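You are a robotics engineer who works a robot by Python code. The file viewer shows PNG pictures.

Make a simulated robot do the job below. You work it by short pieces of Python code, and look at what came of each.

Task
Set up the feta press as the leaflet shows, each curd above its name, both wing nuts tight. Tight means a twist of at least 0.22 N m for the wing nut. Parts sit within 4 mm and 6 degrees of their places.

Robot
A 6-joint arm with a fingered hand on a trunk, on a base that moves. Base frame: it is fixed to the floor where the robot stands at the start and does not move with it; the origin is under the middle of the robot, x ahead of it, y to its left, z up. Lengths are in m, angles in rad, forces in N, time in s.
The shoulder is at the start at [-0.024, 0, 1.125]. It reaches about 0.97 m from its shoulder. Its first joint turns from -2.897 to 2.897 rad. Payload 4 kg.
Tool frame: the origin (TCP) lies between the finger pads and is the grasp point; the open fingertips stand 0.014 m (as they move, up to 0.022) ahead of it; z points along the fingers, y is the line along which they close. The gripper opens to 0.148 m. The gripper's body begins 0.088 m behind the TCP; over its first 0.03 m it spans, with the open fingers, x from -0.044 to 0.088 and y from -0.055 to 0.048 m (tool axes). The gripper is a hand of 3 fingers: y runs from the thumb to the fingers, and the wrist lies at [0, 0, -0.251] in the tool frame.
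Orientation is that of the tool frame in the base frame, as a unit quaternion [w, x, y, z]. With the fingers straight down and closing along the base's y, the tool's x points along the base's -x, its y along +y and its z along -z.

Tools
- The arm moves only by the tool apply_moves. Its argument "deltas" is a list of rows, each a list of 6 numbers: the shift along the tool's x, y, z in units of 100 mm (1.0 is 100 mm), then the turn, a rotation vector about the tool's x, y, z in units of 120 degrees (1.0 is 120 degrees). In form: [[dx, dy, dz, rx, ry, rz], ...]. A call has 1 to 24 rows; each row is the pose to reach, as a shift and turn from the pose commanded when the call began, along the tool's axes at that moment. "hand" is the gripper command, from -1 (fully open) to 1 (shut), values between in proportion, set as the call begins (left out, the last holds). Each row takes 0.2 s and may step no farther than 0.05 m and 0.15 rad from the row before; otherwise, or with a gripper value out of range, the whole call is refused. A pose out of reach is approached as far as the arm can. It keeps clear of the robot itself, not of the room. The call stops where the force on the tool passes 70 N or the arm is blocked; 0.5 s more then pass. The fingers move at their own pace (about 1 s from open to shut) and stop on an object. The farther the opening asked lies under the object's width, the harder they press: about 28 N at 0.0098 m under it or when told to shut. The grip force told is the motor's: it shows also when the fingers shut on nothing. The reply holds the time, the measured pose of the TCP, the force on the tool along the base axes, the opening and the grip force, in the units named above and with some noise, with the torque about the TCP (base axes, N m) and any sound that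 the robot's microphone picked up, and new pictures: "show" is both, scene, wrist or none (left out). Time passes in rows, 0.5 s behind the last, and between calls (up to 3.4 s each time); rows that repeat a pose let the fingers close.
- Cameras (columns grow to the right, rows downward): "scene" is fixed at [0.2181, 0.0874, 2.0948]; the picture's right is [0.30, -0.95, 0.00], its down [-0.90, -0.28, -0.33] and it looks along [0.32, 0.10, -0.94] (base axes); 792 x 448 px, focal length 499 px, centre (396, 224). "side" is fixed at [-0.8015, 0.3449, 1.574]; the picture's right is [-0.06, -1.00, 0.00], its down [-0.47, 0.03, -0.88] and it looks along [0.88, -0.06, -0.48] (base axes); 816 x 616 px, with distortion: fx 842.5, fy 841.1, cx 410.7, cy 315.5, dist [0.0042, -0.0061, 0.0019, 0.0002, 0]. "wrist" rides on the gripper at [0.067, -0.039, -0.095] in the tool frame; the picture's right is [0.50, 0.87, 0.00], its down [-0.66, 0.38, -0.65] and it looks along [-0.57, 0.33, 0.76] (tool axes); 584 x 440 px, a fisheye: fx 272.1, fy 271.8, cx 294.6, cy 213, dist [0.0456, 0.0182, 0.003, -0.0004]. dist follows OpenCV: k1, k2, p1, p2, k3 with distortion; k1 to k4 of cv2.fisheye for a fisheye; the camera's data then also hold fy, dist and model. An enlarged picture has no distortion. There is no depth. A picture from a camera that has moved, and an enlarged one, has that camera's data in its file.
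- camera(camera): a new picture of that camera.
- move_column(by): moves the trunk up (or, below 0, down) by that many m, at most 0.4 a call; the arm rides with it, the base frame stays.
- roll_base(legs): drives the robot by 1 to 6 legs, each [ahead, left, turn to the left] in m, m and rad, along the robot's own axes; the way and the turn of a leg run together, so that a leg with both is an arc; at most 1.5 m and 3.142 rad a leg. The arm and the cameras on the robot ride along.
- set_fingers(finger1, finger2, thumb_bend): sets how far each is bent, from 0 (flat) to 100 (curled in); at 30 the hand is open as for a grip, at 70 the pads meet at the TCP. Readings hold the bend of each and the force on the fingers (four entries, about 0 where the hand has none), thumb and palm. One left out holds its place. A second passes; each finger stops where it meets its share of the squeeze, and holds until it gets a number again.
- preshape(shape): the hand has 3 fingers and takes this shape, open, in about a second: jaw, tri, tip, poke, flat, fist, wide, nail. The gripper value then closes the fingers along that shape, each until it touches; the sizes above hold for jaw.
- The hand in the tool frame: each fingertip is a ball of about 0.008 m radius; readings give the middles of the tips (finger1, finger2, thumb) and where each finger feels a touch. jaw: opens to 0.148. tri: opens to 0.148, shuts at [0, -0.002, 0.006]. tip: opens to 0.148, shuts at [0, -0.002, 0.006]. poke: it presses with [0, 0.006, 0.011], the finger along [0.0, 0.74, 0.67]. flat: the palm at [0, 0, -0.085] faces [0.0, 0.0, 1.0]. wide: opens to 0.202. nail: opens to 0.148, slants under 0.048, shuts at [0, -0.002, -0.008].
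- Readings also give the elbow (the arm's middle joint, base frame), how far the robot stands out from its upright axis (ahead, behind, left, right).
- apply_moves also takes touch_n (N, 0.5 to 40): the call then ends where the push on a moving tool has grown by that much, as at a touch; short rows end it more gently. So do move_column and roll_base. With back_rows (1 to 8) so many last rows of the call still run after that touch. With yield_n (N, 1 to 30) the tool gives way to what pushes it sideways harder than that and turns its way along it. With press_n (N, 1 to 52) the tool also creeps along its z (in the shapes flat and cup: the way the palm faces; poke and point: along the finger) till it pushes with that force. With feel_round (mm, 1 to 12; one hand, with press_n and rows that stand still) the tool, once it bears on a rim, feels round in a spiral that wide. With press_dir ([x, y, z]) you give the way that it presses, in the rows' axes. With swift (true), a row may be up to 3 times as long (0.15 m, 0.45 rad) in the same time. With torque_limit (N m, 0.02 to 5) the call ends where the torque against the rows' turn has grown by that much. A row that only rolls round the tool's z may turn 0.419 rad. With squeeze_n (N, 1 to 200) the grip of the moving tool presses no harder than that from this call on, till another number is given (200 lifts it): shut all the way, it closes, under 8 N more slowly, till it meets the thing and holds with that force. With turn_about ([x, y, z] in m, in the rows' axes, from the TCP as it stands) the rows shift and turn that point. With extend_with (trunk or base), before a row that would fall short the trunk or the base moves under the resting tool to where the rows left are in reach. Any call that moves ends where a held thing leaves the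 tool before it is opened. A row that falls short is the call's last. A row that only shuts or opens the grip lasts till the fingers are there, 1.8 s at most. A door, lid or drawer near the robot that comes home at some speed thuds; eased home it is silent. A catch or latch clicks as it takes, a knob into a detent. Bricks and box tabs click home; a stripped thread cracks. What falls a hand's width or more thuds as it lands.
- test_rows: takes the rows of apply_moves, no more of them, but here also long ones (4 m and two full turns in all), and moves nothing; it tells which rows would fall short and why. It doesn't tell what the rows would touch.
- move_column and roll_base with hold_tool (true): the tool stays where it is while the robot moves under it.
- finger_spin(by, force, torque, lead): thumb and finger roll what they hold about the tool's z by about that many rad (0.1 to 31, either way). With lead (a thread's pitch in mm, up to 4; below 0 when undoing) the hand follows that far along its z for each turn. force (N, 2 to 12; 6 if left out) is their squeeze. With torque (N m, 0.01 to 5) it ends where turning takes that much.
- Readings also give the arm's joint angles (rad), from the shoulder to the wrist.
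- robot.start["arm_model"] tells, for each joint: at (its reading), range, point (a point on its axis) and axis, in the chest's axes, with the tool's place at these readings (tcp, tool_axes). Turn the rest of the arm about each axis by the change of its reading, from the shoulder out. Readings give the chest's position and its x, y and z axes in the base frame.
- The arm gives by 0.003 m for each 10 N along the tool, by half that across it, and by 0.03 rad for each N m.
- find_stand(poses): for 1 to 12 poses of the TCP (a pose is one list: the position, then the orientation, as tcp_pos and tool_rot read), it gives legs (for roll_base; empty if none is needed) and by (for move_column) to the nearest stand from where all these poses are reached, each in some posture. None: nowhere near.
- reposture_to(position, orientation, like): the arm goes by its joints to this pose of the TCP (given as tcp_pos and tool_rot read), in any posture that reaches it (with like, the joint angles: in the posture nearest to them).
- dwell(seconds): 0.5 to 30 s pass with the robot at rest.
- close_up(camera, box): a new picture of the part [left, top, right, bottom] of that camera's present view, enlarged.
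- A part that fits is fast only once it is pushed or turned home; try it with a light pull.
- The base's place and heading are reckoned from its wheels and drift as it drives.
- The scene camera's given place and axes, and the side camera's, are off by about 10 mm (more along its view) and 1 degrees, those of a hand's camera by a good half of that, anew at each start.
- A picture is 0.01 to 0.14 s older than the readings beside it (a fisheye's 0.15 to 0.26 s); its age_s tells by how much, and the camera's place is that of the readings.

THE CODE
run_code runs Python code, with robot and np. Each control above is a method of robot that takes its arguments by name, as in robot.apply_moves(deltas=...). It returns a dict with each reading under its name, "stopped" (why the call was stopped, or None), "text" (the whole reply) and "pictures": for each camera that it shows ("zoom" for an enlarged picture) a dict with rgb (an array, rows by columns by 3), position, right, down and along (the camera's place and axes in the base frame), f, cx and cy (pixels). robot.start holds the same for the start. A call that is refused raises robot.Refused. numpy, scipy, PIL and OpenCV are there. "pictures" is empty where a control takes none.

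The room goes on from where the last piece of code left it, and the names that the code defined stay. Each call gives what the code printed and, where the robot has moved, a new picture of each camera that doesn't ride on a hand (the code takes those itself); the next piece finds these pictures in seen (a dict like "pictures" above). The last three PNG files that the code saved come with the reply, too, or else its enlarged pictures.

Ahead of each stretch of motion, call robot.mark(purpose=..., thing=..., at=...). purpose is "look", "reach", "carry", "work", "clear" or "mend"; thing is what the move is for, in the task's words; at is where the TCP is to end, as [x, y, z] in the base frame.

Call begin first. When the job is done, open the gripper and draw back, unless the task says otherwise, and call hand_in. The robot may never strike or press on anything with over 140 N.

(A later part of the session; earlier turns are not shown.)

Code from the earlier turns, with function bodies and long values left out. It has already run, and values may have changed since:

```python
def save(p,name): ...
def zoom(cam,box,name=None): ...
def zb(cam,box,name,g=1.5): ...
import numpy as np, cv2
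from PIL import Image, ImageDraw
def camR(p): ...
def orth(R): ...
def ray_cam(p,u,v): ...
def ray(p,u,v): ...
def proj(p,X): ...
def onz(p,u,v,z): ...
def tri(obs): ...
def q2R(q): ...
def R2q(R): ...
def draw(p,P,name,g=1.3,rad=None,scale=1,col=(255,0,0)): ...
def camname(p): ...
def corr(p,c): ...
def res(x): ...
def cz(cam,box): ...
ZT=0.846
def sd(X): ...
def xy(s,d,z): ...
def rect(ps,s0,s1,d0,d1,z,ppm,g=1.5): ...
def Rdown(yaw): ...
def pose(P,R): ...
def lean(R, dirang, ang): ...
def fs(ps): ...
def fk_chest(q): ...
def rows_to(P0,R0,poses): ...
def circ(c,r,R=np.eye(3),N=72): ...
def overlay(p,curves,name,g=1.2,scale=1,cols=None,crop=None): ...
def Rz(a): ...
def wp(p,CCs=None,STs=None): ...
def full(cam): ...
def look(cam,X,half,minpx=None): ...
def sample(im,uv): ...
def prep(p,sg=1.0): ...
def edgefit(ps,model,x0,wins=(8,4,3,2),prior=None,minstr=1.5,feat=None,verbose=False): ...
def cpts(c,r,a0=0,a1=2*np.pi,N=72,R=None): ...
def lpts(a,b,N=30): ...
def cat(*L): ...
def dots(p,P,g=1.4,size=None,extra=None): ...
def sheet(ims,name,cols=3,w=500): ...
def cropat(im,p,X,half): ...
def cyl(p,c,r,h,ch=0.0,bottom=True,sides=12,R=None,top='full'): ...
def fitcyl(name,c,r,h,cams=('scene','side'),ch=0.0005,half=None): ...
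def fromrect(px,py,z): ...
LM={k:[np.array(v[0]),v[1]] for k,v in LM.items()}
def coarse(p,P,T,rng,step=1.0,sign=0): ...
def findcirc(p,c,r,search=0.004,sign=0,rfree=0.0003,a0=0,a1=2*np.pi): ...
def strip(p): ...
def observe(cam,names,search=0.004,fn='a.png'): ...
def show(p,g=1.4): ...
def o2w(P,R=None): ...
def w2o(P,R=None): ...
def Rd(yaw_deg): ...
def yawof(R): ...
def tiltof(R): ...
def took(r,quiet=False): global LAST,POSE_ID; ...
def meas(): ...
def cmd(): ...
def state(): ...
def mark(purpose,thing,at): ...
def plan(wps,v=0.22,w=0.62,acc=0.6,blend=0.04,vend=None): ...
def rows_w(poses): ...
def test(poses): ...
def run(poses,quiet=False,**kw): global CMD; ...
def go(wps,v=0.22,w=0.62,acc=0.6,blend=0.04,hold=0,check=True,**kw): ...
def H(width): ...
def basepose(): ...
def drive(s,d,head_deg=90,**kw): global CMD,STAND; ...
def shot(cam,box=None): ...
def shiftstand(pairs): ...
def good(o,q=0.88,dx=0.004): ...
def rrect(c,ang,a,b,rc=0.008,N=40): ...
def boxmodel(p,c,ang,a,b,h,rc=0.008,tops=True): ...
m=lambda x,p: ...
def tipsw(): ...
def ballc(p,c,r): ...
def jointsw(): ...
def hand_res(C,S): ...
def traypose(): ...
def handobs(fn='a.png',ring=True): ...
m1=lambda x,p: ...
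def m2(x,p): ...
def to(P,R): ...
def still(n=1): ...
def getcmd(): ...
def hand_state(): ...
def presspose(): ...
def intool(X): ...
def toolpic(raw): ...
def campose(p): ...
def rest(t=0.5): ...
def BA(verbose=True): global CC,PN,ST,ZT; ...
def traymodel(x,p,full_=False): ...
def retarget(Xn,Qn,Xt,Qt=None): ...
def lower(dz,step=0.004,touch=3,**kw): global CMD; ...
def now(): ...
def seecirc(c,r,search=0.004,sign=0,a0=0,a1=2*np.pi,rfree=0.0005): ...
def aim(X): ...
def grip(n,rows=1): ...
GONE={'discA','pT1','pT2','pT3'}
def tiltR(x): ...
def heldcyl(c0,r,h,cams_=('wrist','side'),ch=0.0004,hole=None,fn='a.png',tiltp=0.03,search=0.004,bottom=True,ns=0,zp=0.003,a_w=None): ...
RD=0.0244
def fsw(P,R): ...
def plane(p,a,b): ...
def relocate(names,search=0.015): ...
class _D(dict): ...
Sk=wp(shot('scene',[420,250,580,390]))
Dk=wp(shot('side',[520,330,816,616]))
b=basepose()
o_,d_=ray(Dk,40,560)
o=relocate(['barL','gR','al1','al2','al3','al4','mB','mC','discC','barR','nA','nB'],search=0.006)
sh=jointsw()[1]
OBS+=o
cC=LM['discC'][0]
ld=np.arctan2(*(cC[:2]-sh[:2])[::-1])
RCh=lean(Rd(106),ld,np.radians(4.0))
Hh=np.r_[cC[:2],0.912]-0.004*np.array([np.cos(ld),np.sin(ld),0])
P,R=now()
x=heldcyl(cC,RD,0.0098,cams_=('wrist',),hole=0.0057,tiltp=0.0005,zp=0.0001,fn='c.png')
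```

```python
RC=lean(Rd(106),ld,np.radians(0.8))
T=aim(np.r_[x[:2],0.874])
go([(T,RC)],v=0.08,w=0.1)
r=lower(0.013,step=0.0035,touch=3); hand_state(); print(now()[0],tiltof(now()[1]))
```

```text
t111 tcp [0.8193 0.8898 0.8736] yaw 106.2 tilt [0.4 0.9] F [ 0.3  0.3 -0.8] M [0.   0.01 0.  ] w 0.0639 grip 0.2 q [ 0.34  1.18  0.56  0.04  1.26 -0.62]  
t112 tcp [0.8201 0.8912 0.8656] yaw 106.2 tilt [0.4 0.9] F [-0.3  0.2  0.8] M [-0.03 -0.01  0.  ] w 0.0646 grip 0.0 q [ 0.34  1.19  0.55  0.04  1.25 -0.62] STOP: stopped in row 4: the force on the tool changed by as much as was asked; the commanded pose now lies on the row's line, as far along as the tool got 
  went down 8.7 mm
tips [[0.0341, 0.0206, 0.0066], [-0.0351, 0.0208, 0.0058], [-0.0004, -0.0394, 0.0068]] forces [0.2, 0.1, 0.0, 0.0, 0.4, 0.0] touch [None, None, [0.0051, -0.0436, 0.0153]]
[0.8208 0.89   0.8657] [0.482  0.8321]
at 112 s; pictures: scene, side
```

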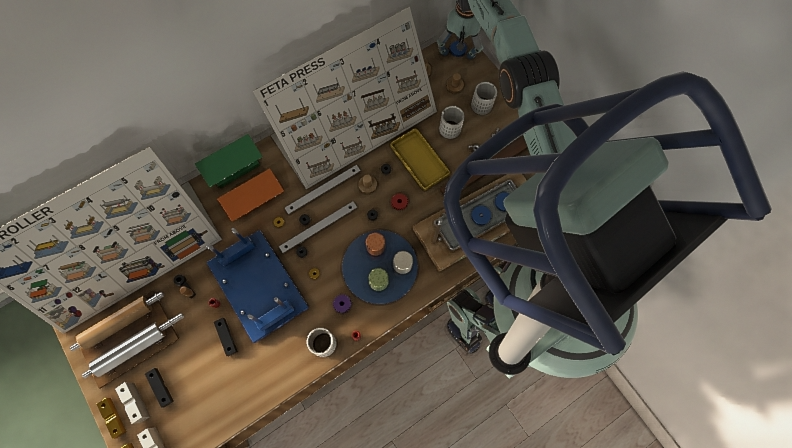

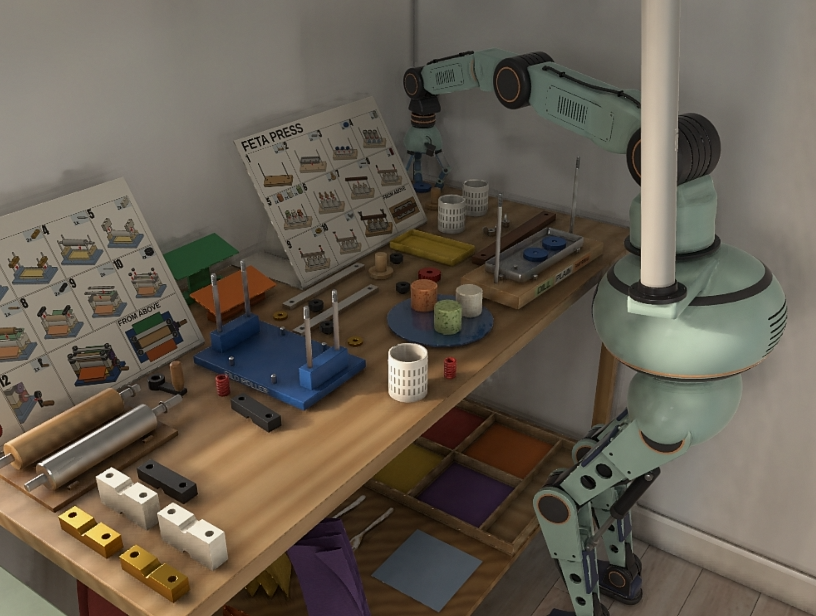

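```python
grip(3)
Pc,Rc=cmd()
r=run([(Pc,lean(Rd(106),ld,np.radians(0.2)))]*6,press_n=14); hand_state(); CMD=getcmd()
r=run(still(3),hand=1,squeeze_n=9); hand_state()
rest(); P,R=now()
x=heldcyl(np.r_[P[:2],0.8594],RD,0.0098,cams_=('wrist',),hole=0.0057,tiltp=0.01,zp=0.003,fn='c.png')
```

```text
t114 tcp [0.8201 0.8912 0.866 ] yaw 106.2 tilt [0.4 0.9] F [0.8 0.1 1.2] M [-0.05 -0.02  0.  ] w 0.0438 grip 2.9 q [ 0.34  1.19  0.55  0.04  1.25 -0.62]  
tips [[0.0276, 0.0157, 0.0071], [-0.0276, 0.016, 0.0059], [0.0008, -0.028, 0.0057]] forces [2.1, 2.1, 0.0, 0.0, 3.0, 0.0] touch [[0.0208, 0.0132, 0.0065], [-0.0211, 0.013, 0.0058], [0.0015, -0.0243, 0.009]]
t115 tcp [0.8201 0.8912 0.8653] yaw 106.1 tilt [0.2 0.4] F [ 0.  0. 14.] M [-0.06 -0.    0.  ] w 0.045 grip 3.3 q [ 0.34  1.23  0.49  0.04  1.3  -0.62]  
tips [[0.0276, 0.0157, 0.0071], [-0.0276, 0.016, 0.0059], [0.0008, -0.028, 0.0057]] forces [5.9, 5.2, 0.0, 0.1, 8.2, 0.1] touch [[0.0244, 0.0125, 0.0113], [-0.0247, 0.0143, 0.0105], [0.0009, -0.0303, 0.012]]
t116 tcp [0.82   0.8889 0.8638] yaw 106.0 tilt [0.1 0.3] F [ 0.9 -0.5 11.9] M [-0.09  0.02  0.  ] w 0.046 grip 8.6 q [ 0.34  1.23  0.49  0.04  1.3  -0.62]  
tips [[0.0253, 0.0149, 0.0047], [-0.0253, 0.0161, 0.0052], [-0.0003, -0.0276, 0.005]] forces [10.2, 8.9, 0.0, 0.0, 11.9, 0.1] touch [[0.023, 0.0118, 0.0078], [-0.0222, 0.0127, 0.0065], [0.0011, -0.027, 0.0096]]
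t116 tcp [0.82   0.8889 0.8637] yaw 106.0 tilt [0.1 0.3] F [ 0.1  0.1 12. ] M [-0.12  0.04 -0.01] w 0.046 grip 9.6 q [ 0.34  1.23  0.49  0.04  1.3  -0.62]  
held: top [0.8209 0.8917 0.8591] tilt deg [-0.4074  0.3251] inl 0.85 in tool [-0.1216  1.8174  4.6037]
at 116 s; pictures: scene, side, c.png
```

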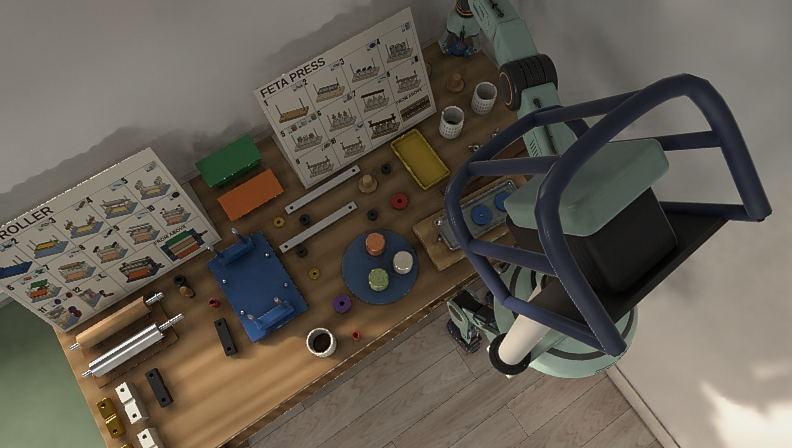

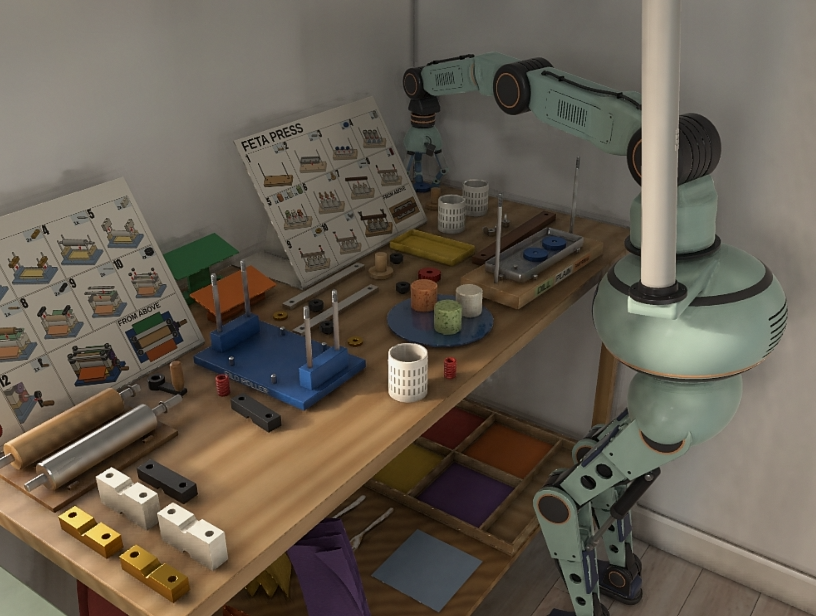

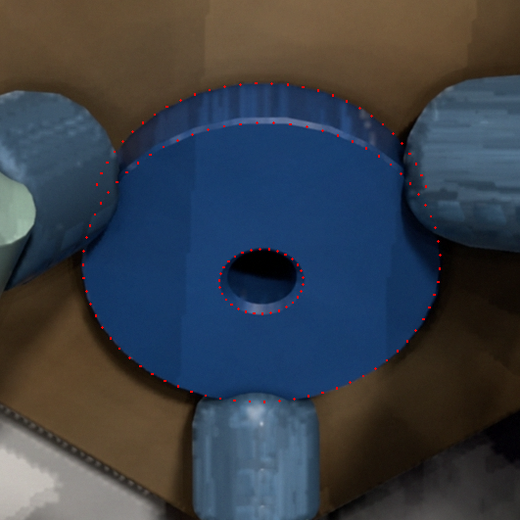

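```python
Pc,Rc=cmd(); P,R=now(); GONE.add('discC')
r=run(still(2),hand=1,squeeze_n=4); hand_state()
mark('carry','blue disc',np.r_[LM['pU1'][0][:2],0.9])
go([(P+[-0.002,-0.004,0.012],Rd(106)),(np.array([0.812,0.872,0.880]),Rd(106))],v=0.05,acc=0.2,blend=0.005); hand_state()
rest(); P,R=now()
x=heldcyl(P+R@[0,0.001,0.0046],RD,0.0098,cams_=('wrist','side'),hole=0.0057,tiltp=0.03,zp=0.003,fn='c.png'); hand_state()
```

```text
t117 tcp [0.82   0.8889 0.8636] yaw 106.1 tilt [0.1 0.3] F [ 0.5 -0.5 12.5] M [-0.09  0.03  0.01] w 0.0469 grip 4.2 q [ 0.34  1.23  0.49  0.04  1.3  -0.62]  
tips [[0.0257, 0.0162, 0.0052], [-0.0253, 0.0161, 0.0052], [-0.0003, -0.0276, 0.005]] forces [9.0, 6.8, 0.0, 0.1, 11.3, 0.1] touch [[0.0238, 0.0139, 0.0091], [-0.0215, 0.012, 0.0069], [0.0006, -0.0281, 0.0091]]
t118 tcp [0.8128 0.8727 0.8799] yaw 106.2 tilt [0.  0.2] F [ 0.1 -0.2 -0.7] M [ 0.01 -0.03  0.  ] w 0.0468 grip 3.5 q [ 0.34  1.08  0.74  0.05  1.18 -0.63]  
tips [[0.0277, 0.0147, 0.0048], [-0.0272, 0.016, 0.0066], [-0.0001, -0.0296, 0.0058]] forces [3.3, 2.9, 0.1, 0.1, 2.9, 0.1] touch [[0.0206, 0.0132, 0.005], [-0.0207, 0.0136, 0.0055], [-0.0005, -0.0233, 0.0052]]
t119 tcp [0.8126 0.8725 0.8804] yaw 106.0 tilt [0.  0.2] F [-0.1  0.2 -0.4] M [0.02 0.01 0.02] w 0.0467 grip 4.4 q [ 0.34  1.08  0.74  0.05  1.19 -0.63]  
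held: top [0.8128 0.8759 0.8746] tilt deg [-1.2259  0.0631] inl 0.64 in tool [-0.3367  2.0052  5.4409]
tips [[0.0277, 0.0147, 0.0048], [-0.0272, 0.016, 0.0066], [-0.0001, -0.0296, 0.0058]] forces [3.2, 2.8, 0.1, 0.0, 2.8, 0.0] touch [[0.0206, 0.0131, 0.0048], [-0.0218, 0.013, 0.005], [-0.0005, -0.0236, 0.0041]]
at 119 s; pictures: scene, side, c.png
```

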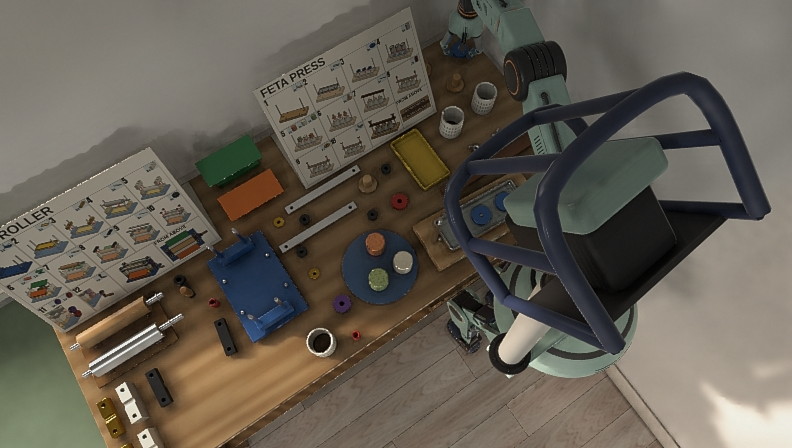

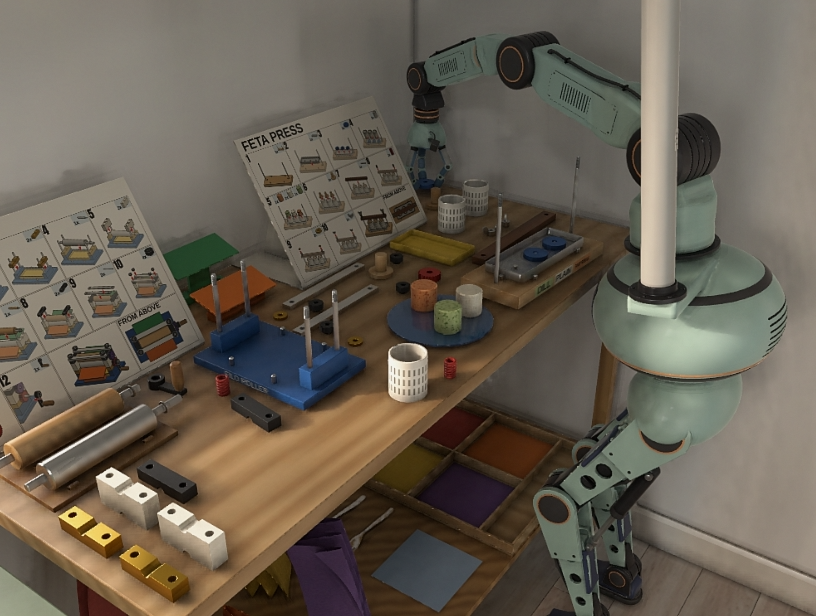

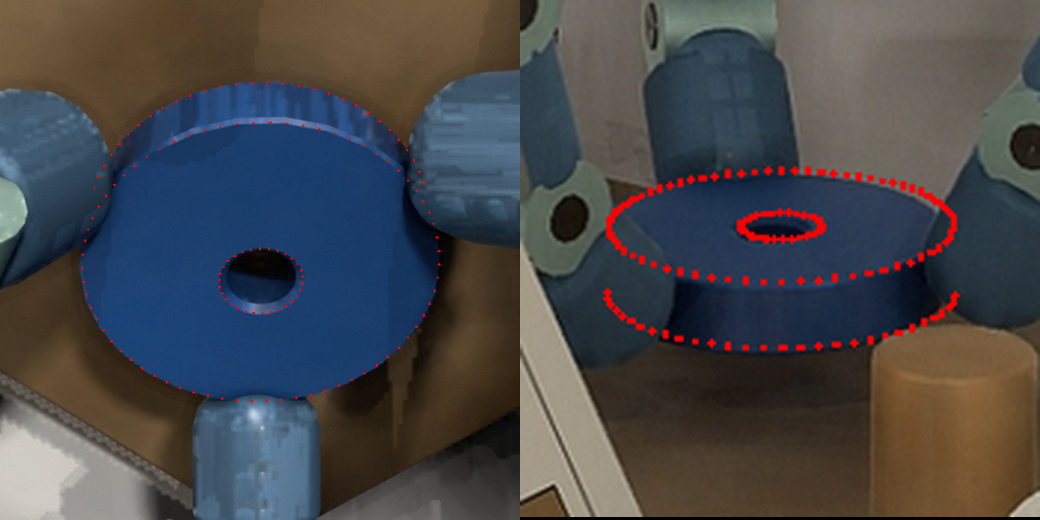

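```python
def wristonly(c0,r,h,hole=None):
    return heldcyl(c0,r,h,cams_=('wrist',),hole=hole,tiltp=0.03,zp=0.003,fn='c.png')
x=wristonly(x[:3],RD,0.0098,0.0057)
mark('carry','blue disc',np.r_[LM['pU1'][0][:2],0.9])
go([(np.array([0.812,0.865,0.91]),None)],v=0.08,acc=0.25)
r=drive(0.578,0.158,90.2)
rest(); CMD=getcmd(); P,R=now(); hand_state()
x=wristonly(P+R@[0,0.002,0.005],RD,0.0098,0.0057)
show(full('wrist'),1.5).resize((1168,880),Image.LANCZOS).save('a.png')
```

```text
held: top [0.8126 0.8756 0.8751] tilt deg [-1.6446  0.4348] inl 0.90 in tool [-0.054   1.7651  4.9203]
t120 tcp [0.811  0.8662 0.9097] yaw 106.0 tilt [0.  0.2] F [-0.3  0.2  0. ] M [0.   0.   0.03] w 0.0446 grip 4.1 q [ 0.34  1.01  0.81  0.05  1.2  -0.63]  
t121 tcp [0.8046 0.789  0.9092] yaw 106.1 tilt [0.1 0.1] F [ 0.4 -0.2 -0.5] M [ 0.04 -0.   -0.01] w 0.0446 grip 3.7 q [ 0.34  1.02  0.79  0.05  1.21 -0.63]  
base [0.5765 0.1593 1.5781]
t122 tcp [0.8045 0.7892 0.9087] yaw 106.1 tilt [0.1 0.1] F [ 0.7 -0.1  0.2] M [ 0.02  0.03 -0.02] w 0.0446 grip 4.1 q [ 0.34  1.02  0.79  0.05  1.21 -0.63]  
tips [[0.0267, 0.0165, 0.0063], [-0.0272, 0.016, 0.0066], [-0.0002, -0.0293, 0.0053]] forces [2.8, 3.0, 0.1, 0.0, 2.6, 0.1] touch [[0.0209, 0.0144, 0.0057], [-0.0208, 0.0131, 0.0055], [0.0009, -0.0228, 0.005]]
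held: top [0.8055 0.7921 0.9034] tilt deg [-1.2998  0.7666] inl 0.86 in tool [-0.0427  1.6899  5.4107]
at 122 s; pictures: scene, side, c.png, a.png
```

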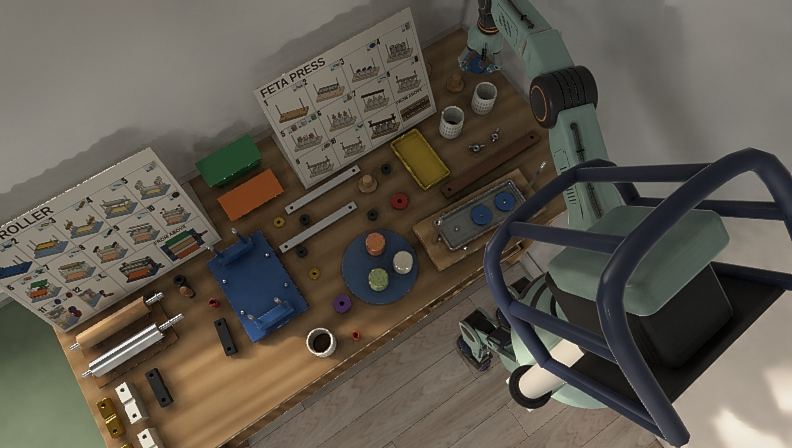

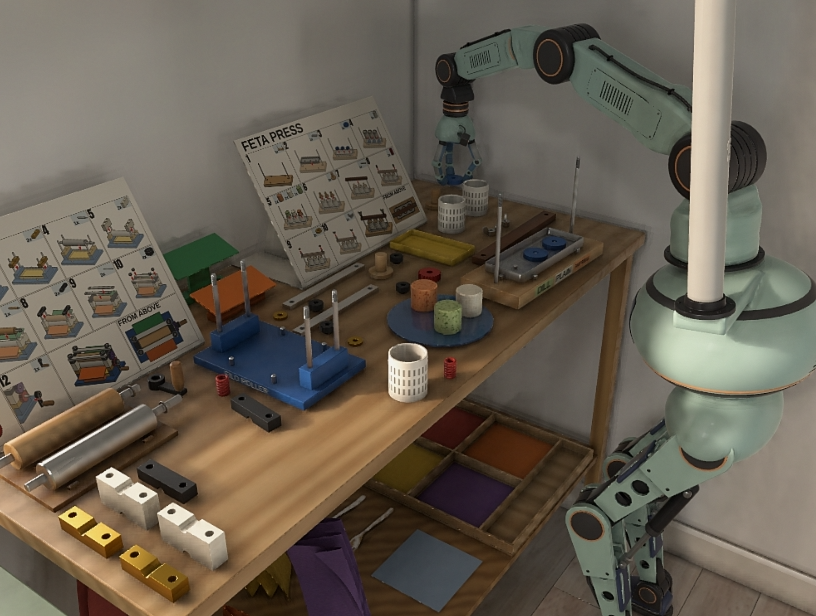

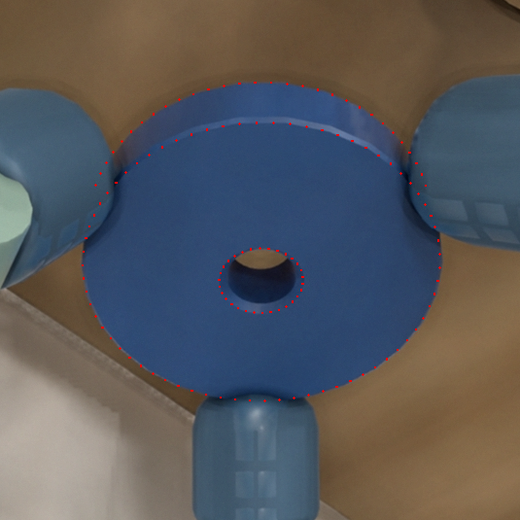

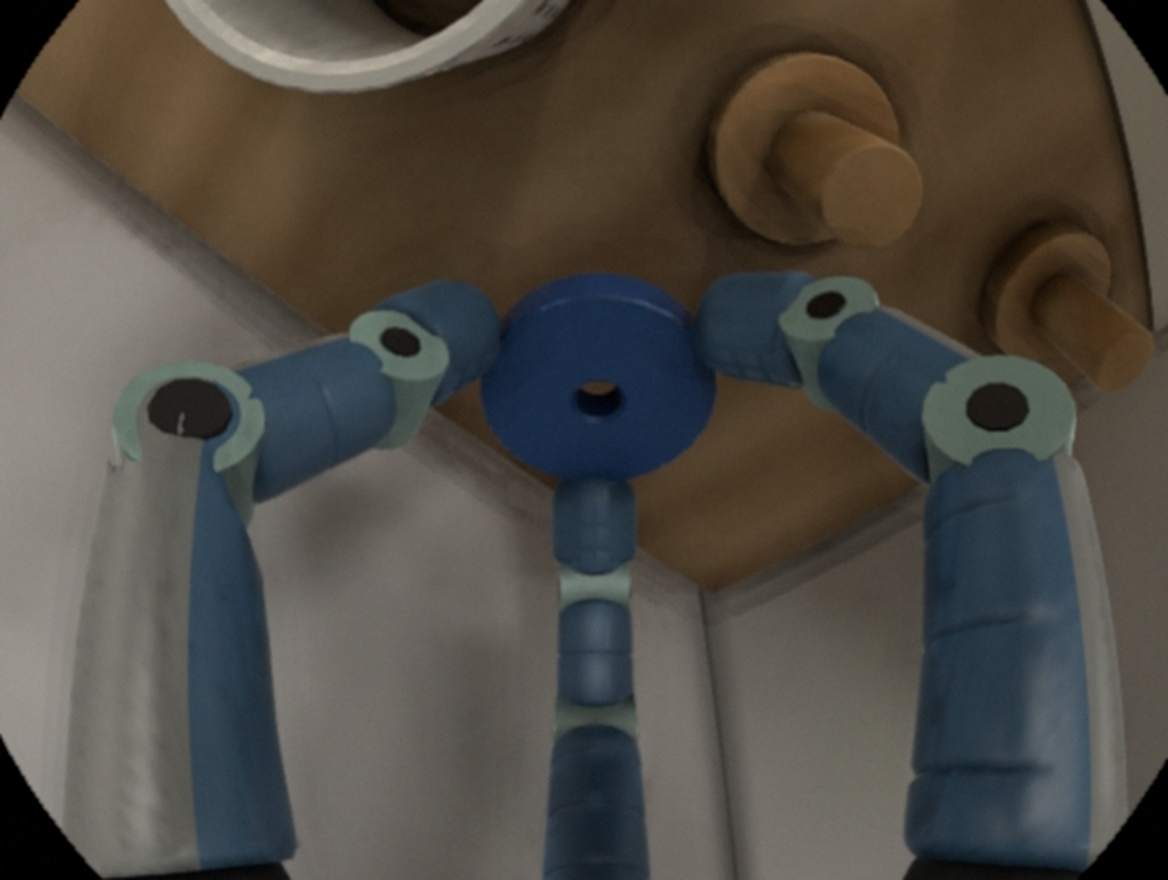

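```python
pw=wp(full('wrist'))
def folmodel(x,p,rs=None):
    # x: centre of the foot (3), stem height, stem radius, flange radius, flange height
    c=np.array([x[0],x[1],x[2]])
    return cat(cyl(p,c+[0,0,x[3]],x[4],x[3]-x[6],0.0006,bottom=False,sides=14),cyl(p,c+[0,0,x[6]],x[5],x[6],0.0006,bottom=True,sides=0))
def fitfol(c,cams_=('wrist',),fn='c.png',free=False):
    ps=[wp(look(cm,np.r_[c[:2],ZT+0.025],0.042,minpx=30 if cm=='wrist' else None)) for cm in cams_]
    x0=np.r_[c[:2],ZT,FOL]; p=ps[0]; ppm=p['f']/np.linalg.norm(x0[:3]-p['position']); sh_,_=coarse(p,*folmodel(x0,p),0.005*ppm,max(1,0.005*ppm/15))
    x0[:3]=onz(p,*(proj(p,x0[:3]+[0,0,0.03])+sh_),ZT+0.03)-[0,0,0.03]
    e_=0.002 if free else 0.00005
    x,inf=edgefit(ps,folmodel,x0,wins=(9,6,4,3,2),prior=[.005,.005,.0002,e_,e_/2,e_/2,e_/2],minstr=0.8)
    sheet([cropat(dots(p,folmodel(x,p)[0],2.0),p,x[:3]+[0,0,0.025],0.04) for p in ps],fn,3,520); print('follower',x,'inl %.2f'%inf['inl']); return x
FOL=np.array([0.046,0.0108,0.0248,0.009])
fB=fitfol(onz(pw,436,96,ZT+0.046),free=True); fC=fitfol(onz(pw,563,177,ZT+0.046),free=True,fn='b.png')
```

```text
follower [ 0.7373  0.801   0.8495  0.0397  0.0115  0.0271 -0.0014] inl 0.68
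follower [0.692  0.8894 0.8495 0.0448 0.0112 0.0246 0.01  ] inl 0.67
at 122 s; pictures: c.png, b.png
```

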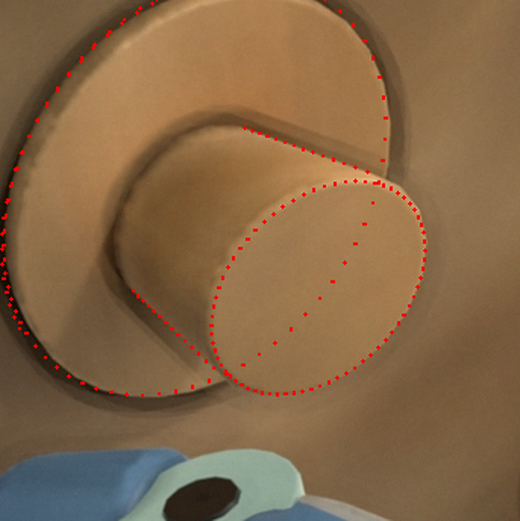

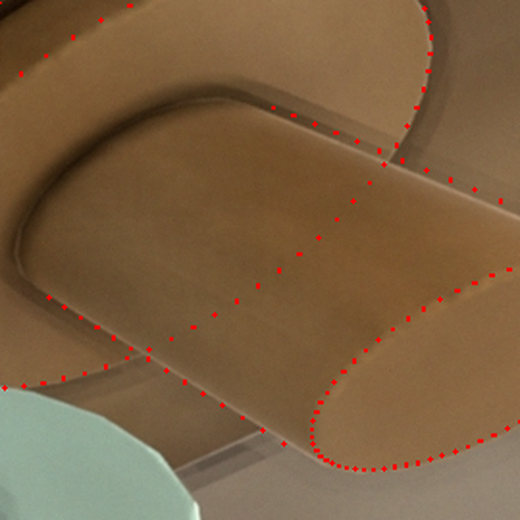

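```python
def cropm(p,P,g=1.8,extra=None,size=520):
    im=dots(p,P,g,extra=extra); uv=proj(p,P); c=(uv.min(0)+uv.max(0))/2; h=max((uv.max(0)-uv.min(0)).max()*0.62,20)
    return im.crop((int(c[0]-h),int(c[1]-h),int(c[0]+h),int(c[1]+h))).resize((size,size),Image.LANCZOS)
def fitfol(c,cams_=('wrist',),fn='c.png',free=False):
    ps=[wp(look(cm,np.r_[c[:2],ZT+0.025],0.042,minpx=30 if cm=='wrist' else None)) for cm in cams_]
    x0=np.r_[c[:2],ZT,FOL]; p=ps[0]; ppm=p['f']/np.linalg.norm(x0[:3]-p['position']); sh_,_=coarse(p,*folmodel(x0,p),0.005*ppm,max(1,0.005*ppm/15))
    x0[:3]=onz(p,*(proj(p,x0[:3]+[0,0,0.03])+sh_),ZT+0.03)-[0,0,0.03]
    if free: x,inf=edgefit(ps,folmodel,x0,wins=(6,4,3,2),prior=[.005,.005,.0002,.002,.001,.001,.001],minstr=0.8)
    else:
        x,inf=edgefit(ps,lambda y,p:folmodel(np.r_[y,FOL],p),x0[:3],wins=(9,6,4,3,2),prior=[.005,.005,.0003],minstr=0.8); x=np.r_[x,FOL]
    sheet([cropm(p,folmodel(x,p)[0]) for p in ps],fn,3,520); print('follower',x,'inl %.2f'%inf['inl']); return x
fA=fitfol(np.array([0.364,0.682]),('side','scene'),free=True,fn='a.png'); FOL=fA[3:].copy()
fB=fitfol(onz(pw,436,96,ZT+FOL[0])); fC=fitfol(onz(pw,563,177,ZT+FOL[0]),fn='b.png')
fBs=fitfol(fB,('scene','side'),fn='d.png')
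```

```text
follower [0.3645 0.6811 0.8508 0.0435 0.011  0.0248 0.008 ] inl 0.84
follower [0.7382 0.7986 0.8498 0.0435 0.011  0.0248 0.008 ] inl 0.75
follower [0.6912 0.8913 0.8498 0.0435 0.011  0.0248 0.008 ] inl 0.64
follower [0.7378 0.7985 0.8508 0.0435 0.011  0.0248 0.008 ] inl 0.72
at 122 s; pictures: c.png, b.png, d.png
```

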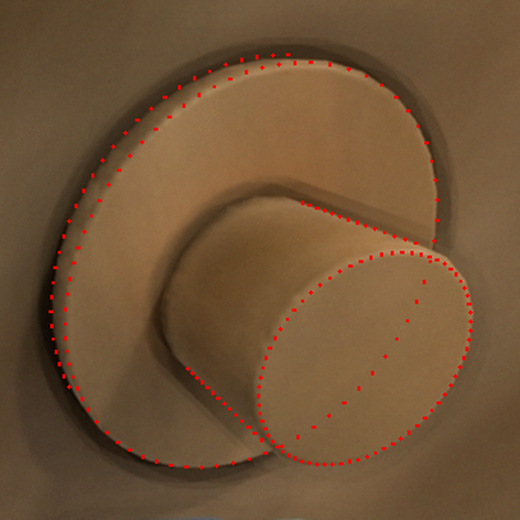

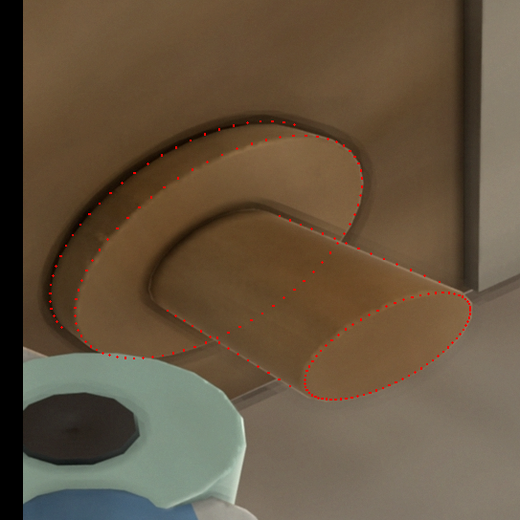

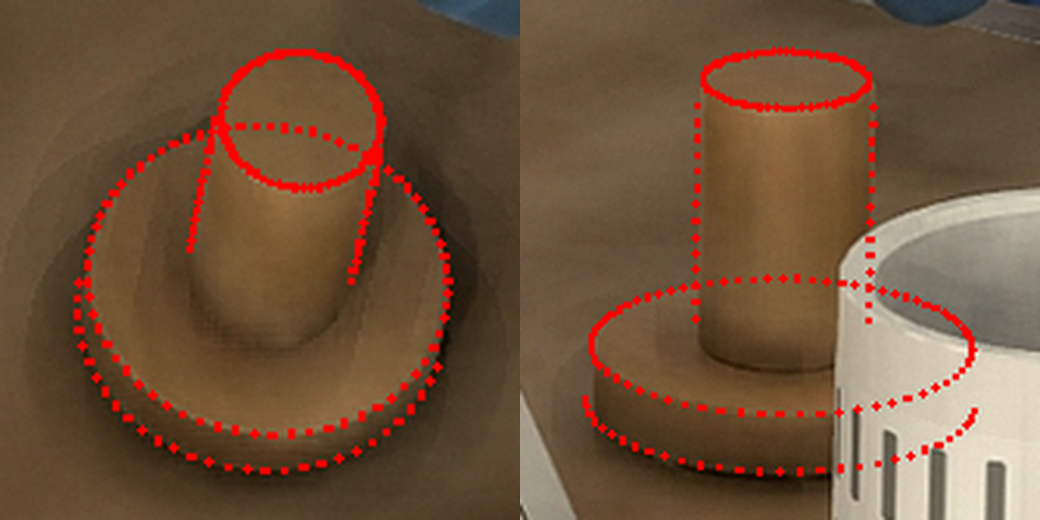

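```python
tg=retarget(x[:3],None,np.r_[fB[:2],0.898+0.0098])
mark('mend','blue disc',tg[0]-[0,0,0.009])
Pc,Rc=cmd()
go([(Pc+[-0.005,0.001,0.01],None),(tg[0]+[0.01,0,0.005],None),tg],v=0.1,acc=0.3,blend=0.008,hand=1,squeeze_n=2.5); hand_state()
r=lower(0.010,step=0.002,touch=14); hand_state()
P,R=meas(); show(look('side',P,0.04),1.8).save('b.png')
rest(); P,R=now()
x=wristonly(P+R@[0,0.002,0.002],RD,0.0098,0.0057)
```

```text
t123 tcp [0.7382 0.7951 0.9124] yaw 106.1 tilt [0.1 0.1] F [ 0.1 -0.2 -0.5] M [-0.04  0.05  0.  ] w 0.0458 grip 2.3 q [ 0.24  0.95  0.9   0.03  1.16 -0.53]  
tips [[0.0273, 0.0159, 0.0047], [-0.0272, 0.016, 0.0066], [-0.0002, -0.0293, 0.0053]] forces [1.9, 2.3, 0.0, 0.0, 1.9, 0.0] touch [[0.0211, 0.0143, 0.0059], [-0.0212, 0.0128, 0.0066], [0.0001, -0.0233, 0.006]]
t125 tcp [0.7366 0.7944 0.9044] yaw 106.1 tilt [0.1 0.1] F [0.5 0.4 1.3] M [-0.02 -0.02  0.  ] w 0.0459 grip 2.6 q [ 0.24  0.96  0.91  0.04  1.14 -0.53]  
  went down 10.0 mm
tips [[0.0273, 0.0159, 0.0047], [-0.0272, 0.016, 0.0066], [-0.0001, -0.0291, 0.0053]] forces [2.0, 2.2, 0.0, 0.1, 1.6, 0.1] touch [[0.0202, 0.0143, 0.0053], [-0.0214, 0.0142, 0.006], [0.0002, -0.022, 0.0052]]
t125 tcp [0.7365 0.7944 0.9044] yaw 106.1 tilt [0.1 0.1] F [-0.1 -0.8  1.5] M [0.02 0.01 0.05] w 0.0459 grip 2.3 q [ 0.24  0.96  0.91  0.04  1.14 -0.53]  
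held: top [0.7358 0.7976 0.9048] tilt deg [-0.5311  0.6017] inl 0.85 in tool [0.2173 2.0547 0.3247]
at 125 s; pictures: scene, side, b.png, c.png
```

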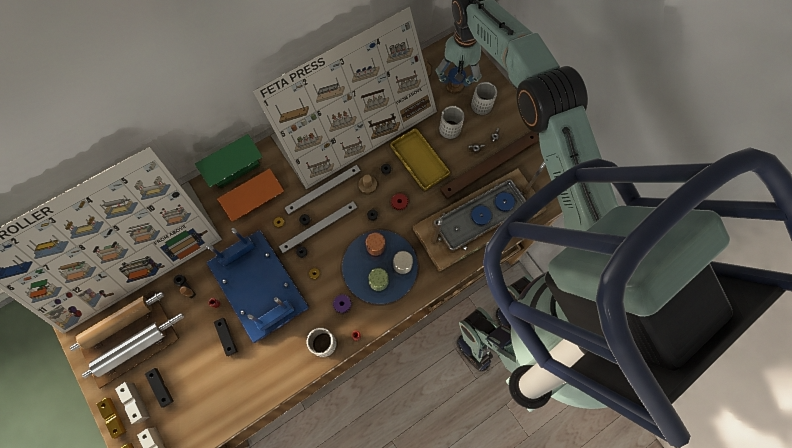

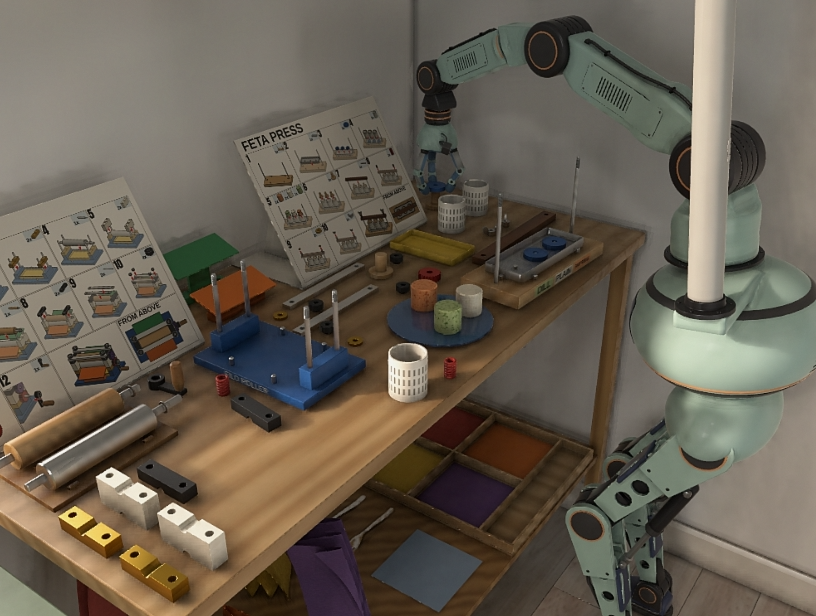

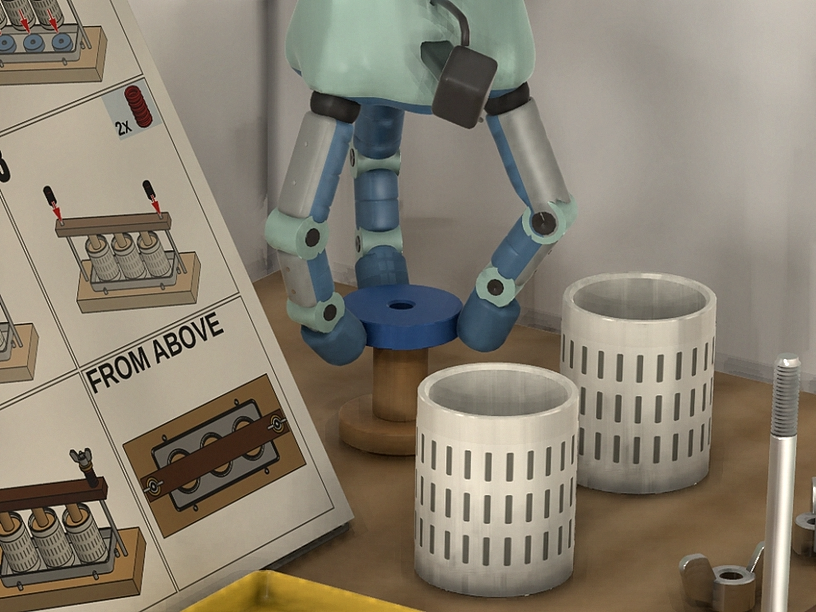

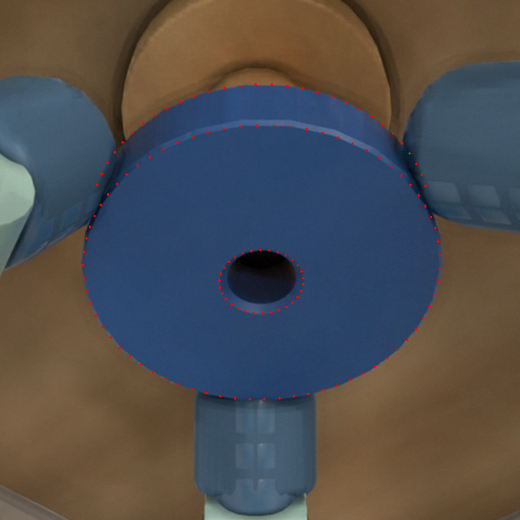

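```python
pc,pa=presspose(); Qp=Rz(np.radians(pa)); U1=LM['pU1'][0]; RL=Rd(pa+180)
Pc,Rc=cmd()
mark('carry','blue disc',np.r_[U1[:2],0.899])
run(still(2),hand=1,squeeze_n=7,quiet=True)
T=np.r_[U1[:2],0.922]-RL@[0,0.002,0]*np.array([1,1,0])
go([(np.r_[Pc[:2]-[0,0.005],0.965],Rc),(np.array([0.57,0.57,0.965]),RL),(np.array([0.53,0.445,0.955]),RL),(T+[0.005,0,0.015],RL),(T,RL)],v=0.2,acc=0.4,blend=0.02)
rest(); P,R=now(); hand_state()
x=heldcyl(P+R@[0,0.002,0.0005],RD,0.0098,hole=0.0057)
o=observe('wrist',['pFL','pL','pBL','barL','gR','pFR'],search=0.004,fn='b.png')
show(full('wrist'),1.3).resize((1168,880),Image.LANCZOS).save('c.png')
print(Qp.T@(x[:3]-U1)*1e3)
```

```text
t130 tcp [0.4759 0.4431 0.9215] yaw 175.5 tilt [0.2 0. ] F [ 0.3 -1.   0.5] M [-0.02  0.01 -0.01] w 0.0456 grip 6.8 q [-0.33  0.18  2.41 -0.11  0.43 -1.06]  
t130 tcp [0.4755 0.4432 0.9215] yaw 175.5 tilt [0.1 0.1] F [1.  0.6 0. ] M [-0.02 -0.02  0.  ] w 0.0456 grip 7.5 q [-0.33  0.18  2.4  -0.11  0.43 -1.06]  
tips [[0.026, 0.0153, 0.0055], [-0.0261, 0.0148, 0.0047], [0.0003, -0.0275, 0.0051]] forces [6.1, 5.4, 0.0, 0.0, 4.0, 0.1] touch [[0.0208, 0.0125, 0.0058], [-0.0208, 0.0125, 0.0058], [0.0003, -0.0221, 0.0059]]
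held: top [0.477  0.4402 0.9213] tilt deg [-1.378  -5.4033] inl 0.33 in tool [ 2.7794 -0.3548  0.2368]
[ 2.3376 -3.5247 31.684 ]
at 130 s; pictures: scene, side, a.png, b.png, c.png
```

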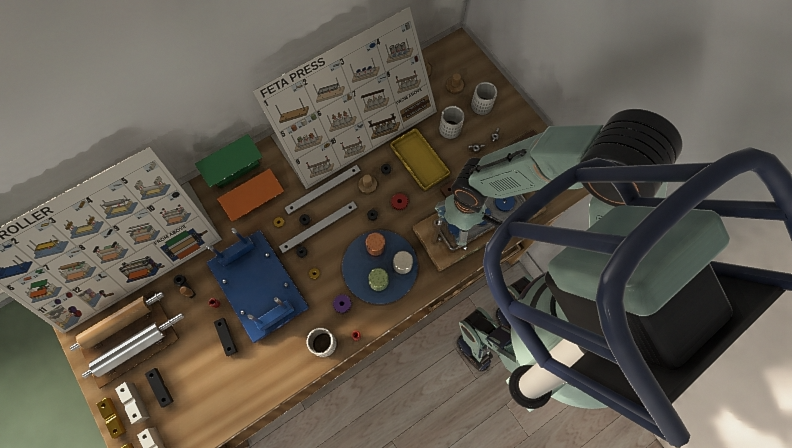

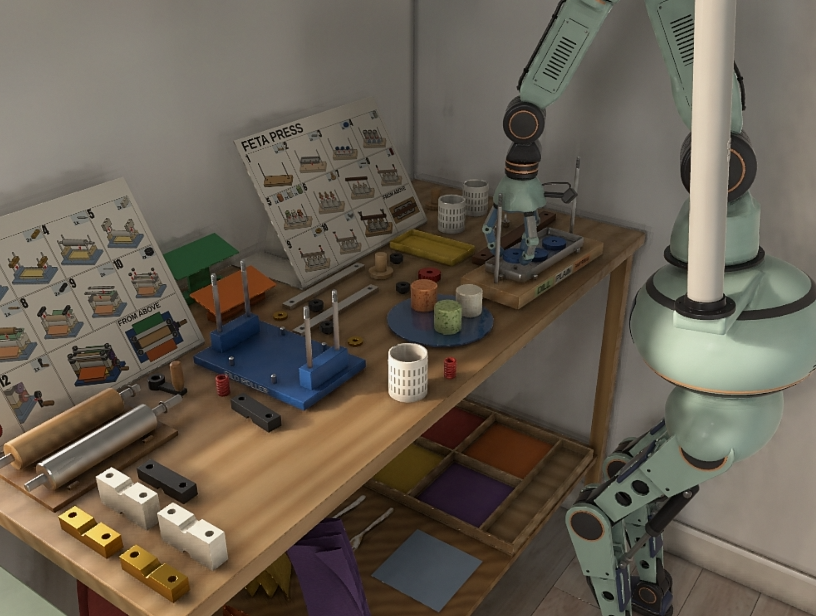

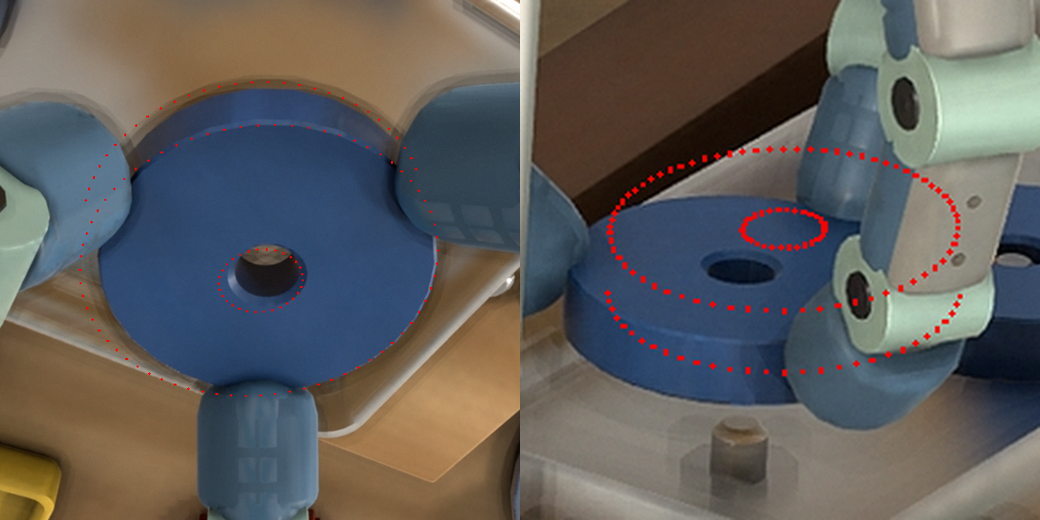

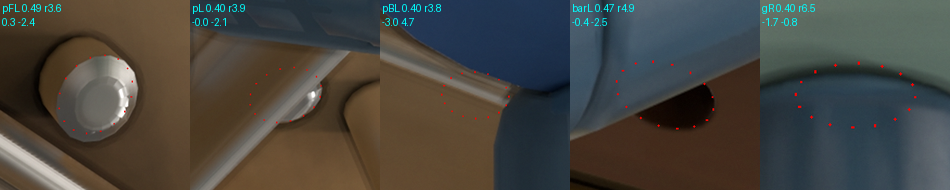

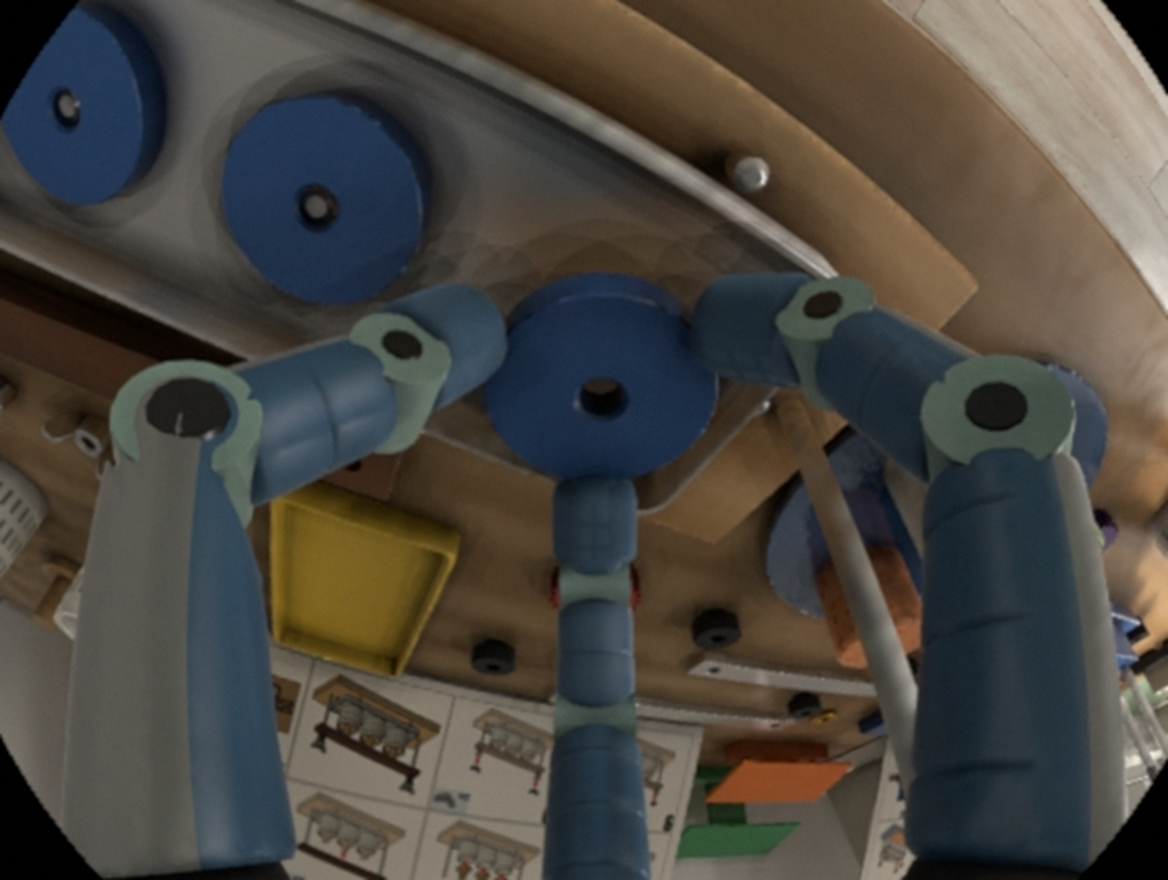

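```python
pw=wp(full('wrist'))
x=heldcyl(P+R@[0,0.002,0.007],RD,0.0098,cams_=('wrist',),hole=0.0057,zp=0.004,tiltp=0.03,fn='a.png')
U2=LM['pU2'][0]; U3=LM['pU3'][0]
c2,r2,q2,im2=seecirc(np.r_[U2[:2],0.8905],0.0026,search=0.004,sign=-1); c3,r3,q3,im3=seecirc(np.r_[U3[:2],0.8905],0.0026,search=0.004,sign=-1)
sheet([im2,im3],'b.png',2,300); print(c2-U2,q2,c3-U3,q3)
xs=heldcyl(np.r_[x[:2]-(c2-U2)[:2],x[2]],RD,0.0098,cams_=('side',),hole=0.0057,zp=0.0005,tiltp=0.01,fn='c.png')
print('wrist: disc - pin',(x[:2]-U1[:2]-(c2-U2)[:2])*1e3,'side',(xs[:2]-U1[:2])*1e3)
```

```text
held: top [0.4747 0.443  0.9156] tilt deg [-0.5819 -0.7903] inl 0.82 in tool [0.2254 2.2215 5.8999]
[ 0.0005 -0.0012  0.0009] 1.0138888888888888 [ 0.0009 -0.0015  0.0009] 0.9861111111111112
held: top [0.4737 0.4449 0.9156] tilt deg [ 0.735  -0.2887] inl 0.68 in tool [-1.6395  3.331   5.9037]
wrist: disc - pin [-0.7586  0.2953] side [-1.254   0.9948]
at 130 s; pictures: a.png, b.png, c.png
```

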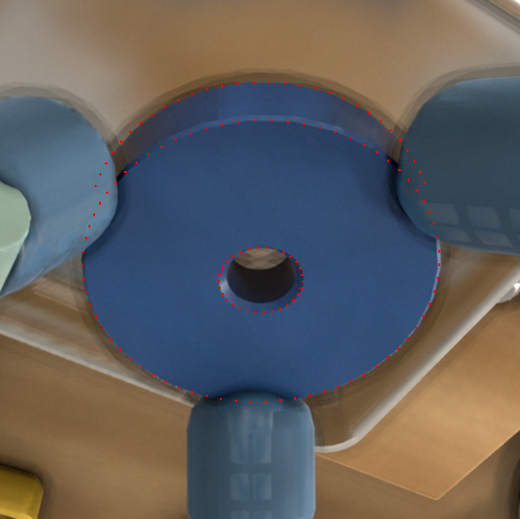

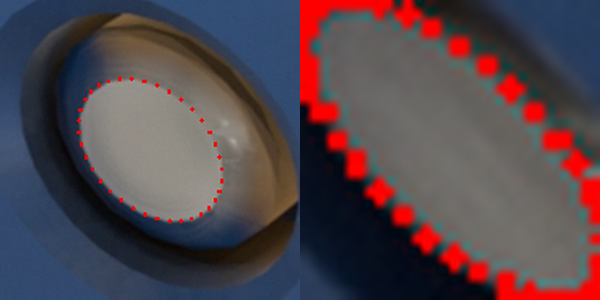

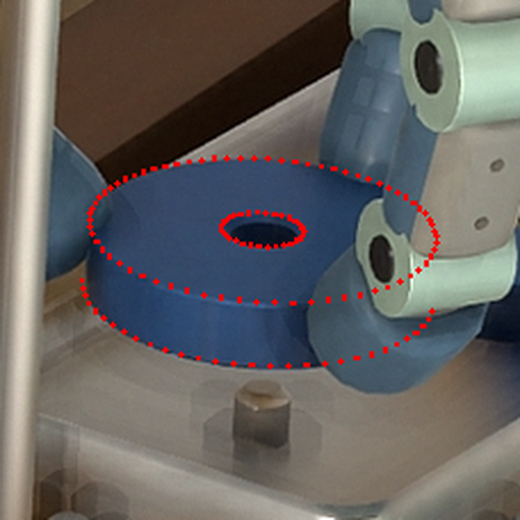

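```python
Pc,Rc=cmd(); dxy=np.array([0.0008,-0.0005,0])
r=run([(Pc+dxy-[0,0,z],Rc) for z in (0.005,0.010,0.015,0.019,0.022)],touch_n=4); hand_state()
if r['stopped']: CMD=w2o(np.r_[(Pc+dxy)[:2],o2w(*getcmd())[0][2]],Rc)
P,R=meas(); show(look('side',P,0.04),1.6).save('b.png'); show(look('wrist',P,0.04),1.6).save('a.png')
```

```text
t132 tcp [0.4784 0.4428 0.9014] yaw 175.5 tilt [ 0.1 -0.1] F [-0.3  0.   1.4] M [0.02 0.03 0.  ] w 0.0444 grip 6.9 q [-0.32  0.24  2.42 -0.12  0.36 -1.05]  
tips [[0.026, 0.0153, 0.0055], [-0.0261, 0.0148, 0.0047], [-0.0001, -0.028, 0.0055]] forces [6.4, 6.9, 0.1, 0.1, 3.9, 0.1] touch [[0.0221, 0.0133, 0.0059], [-0.0234, 0.0147, 0.0045], [0.0002, -0.0213, 0.0059]]
at 132 s; pictures: scene, side, b.png, a.png
```

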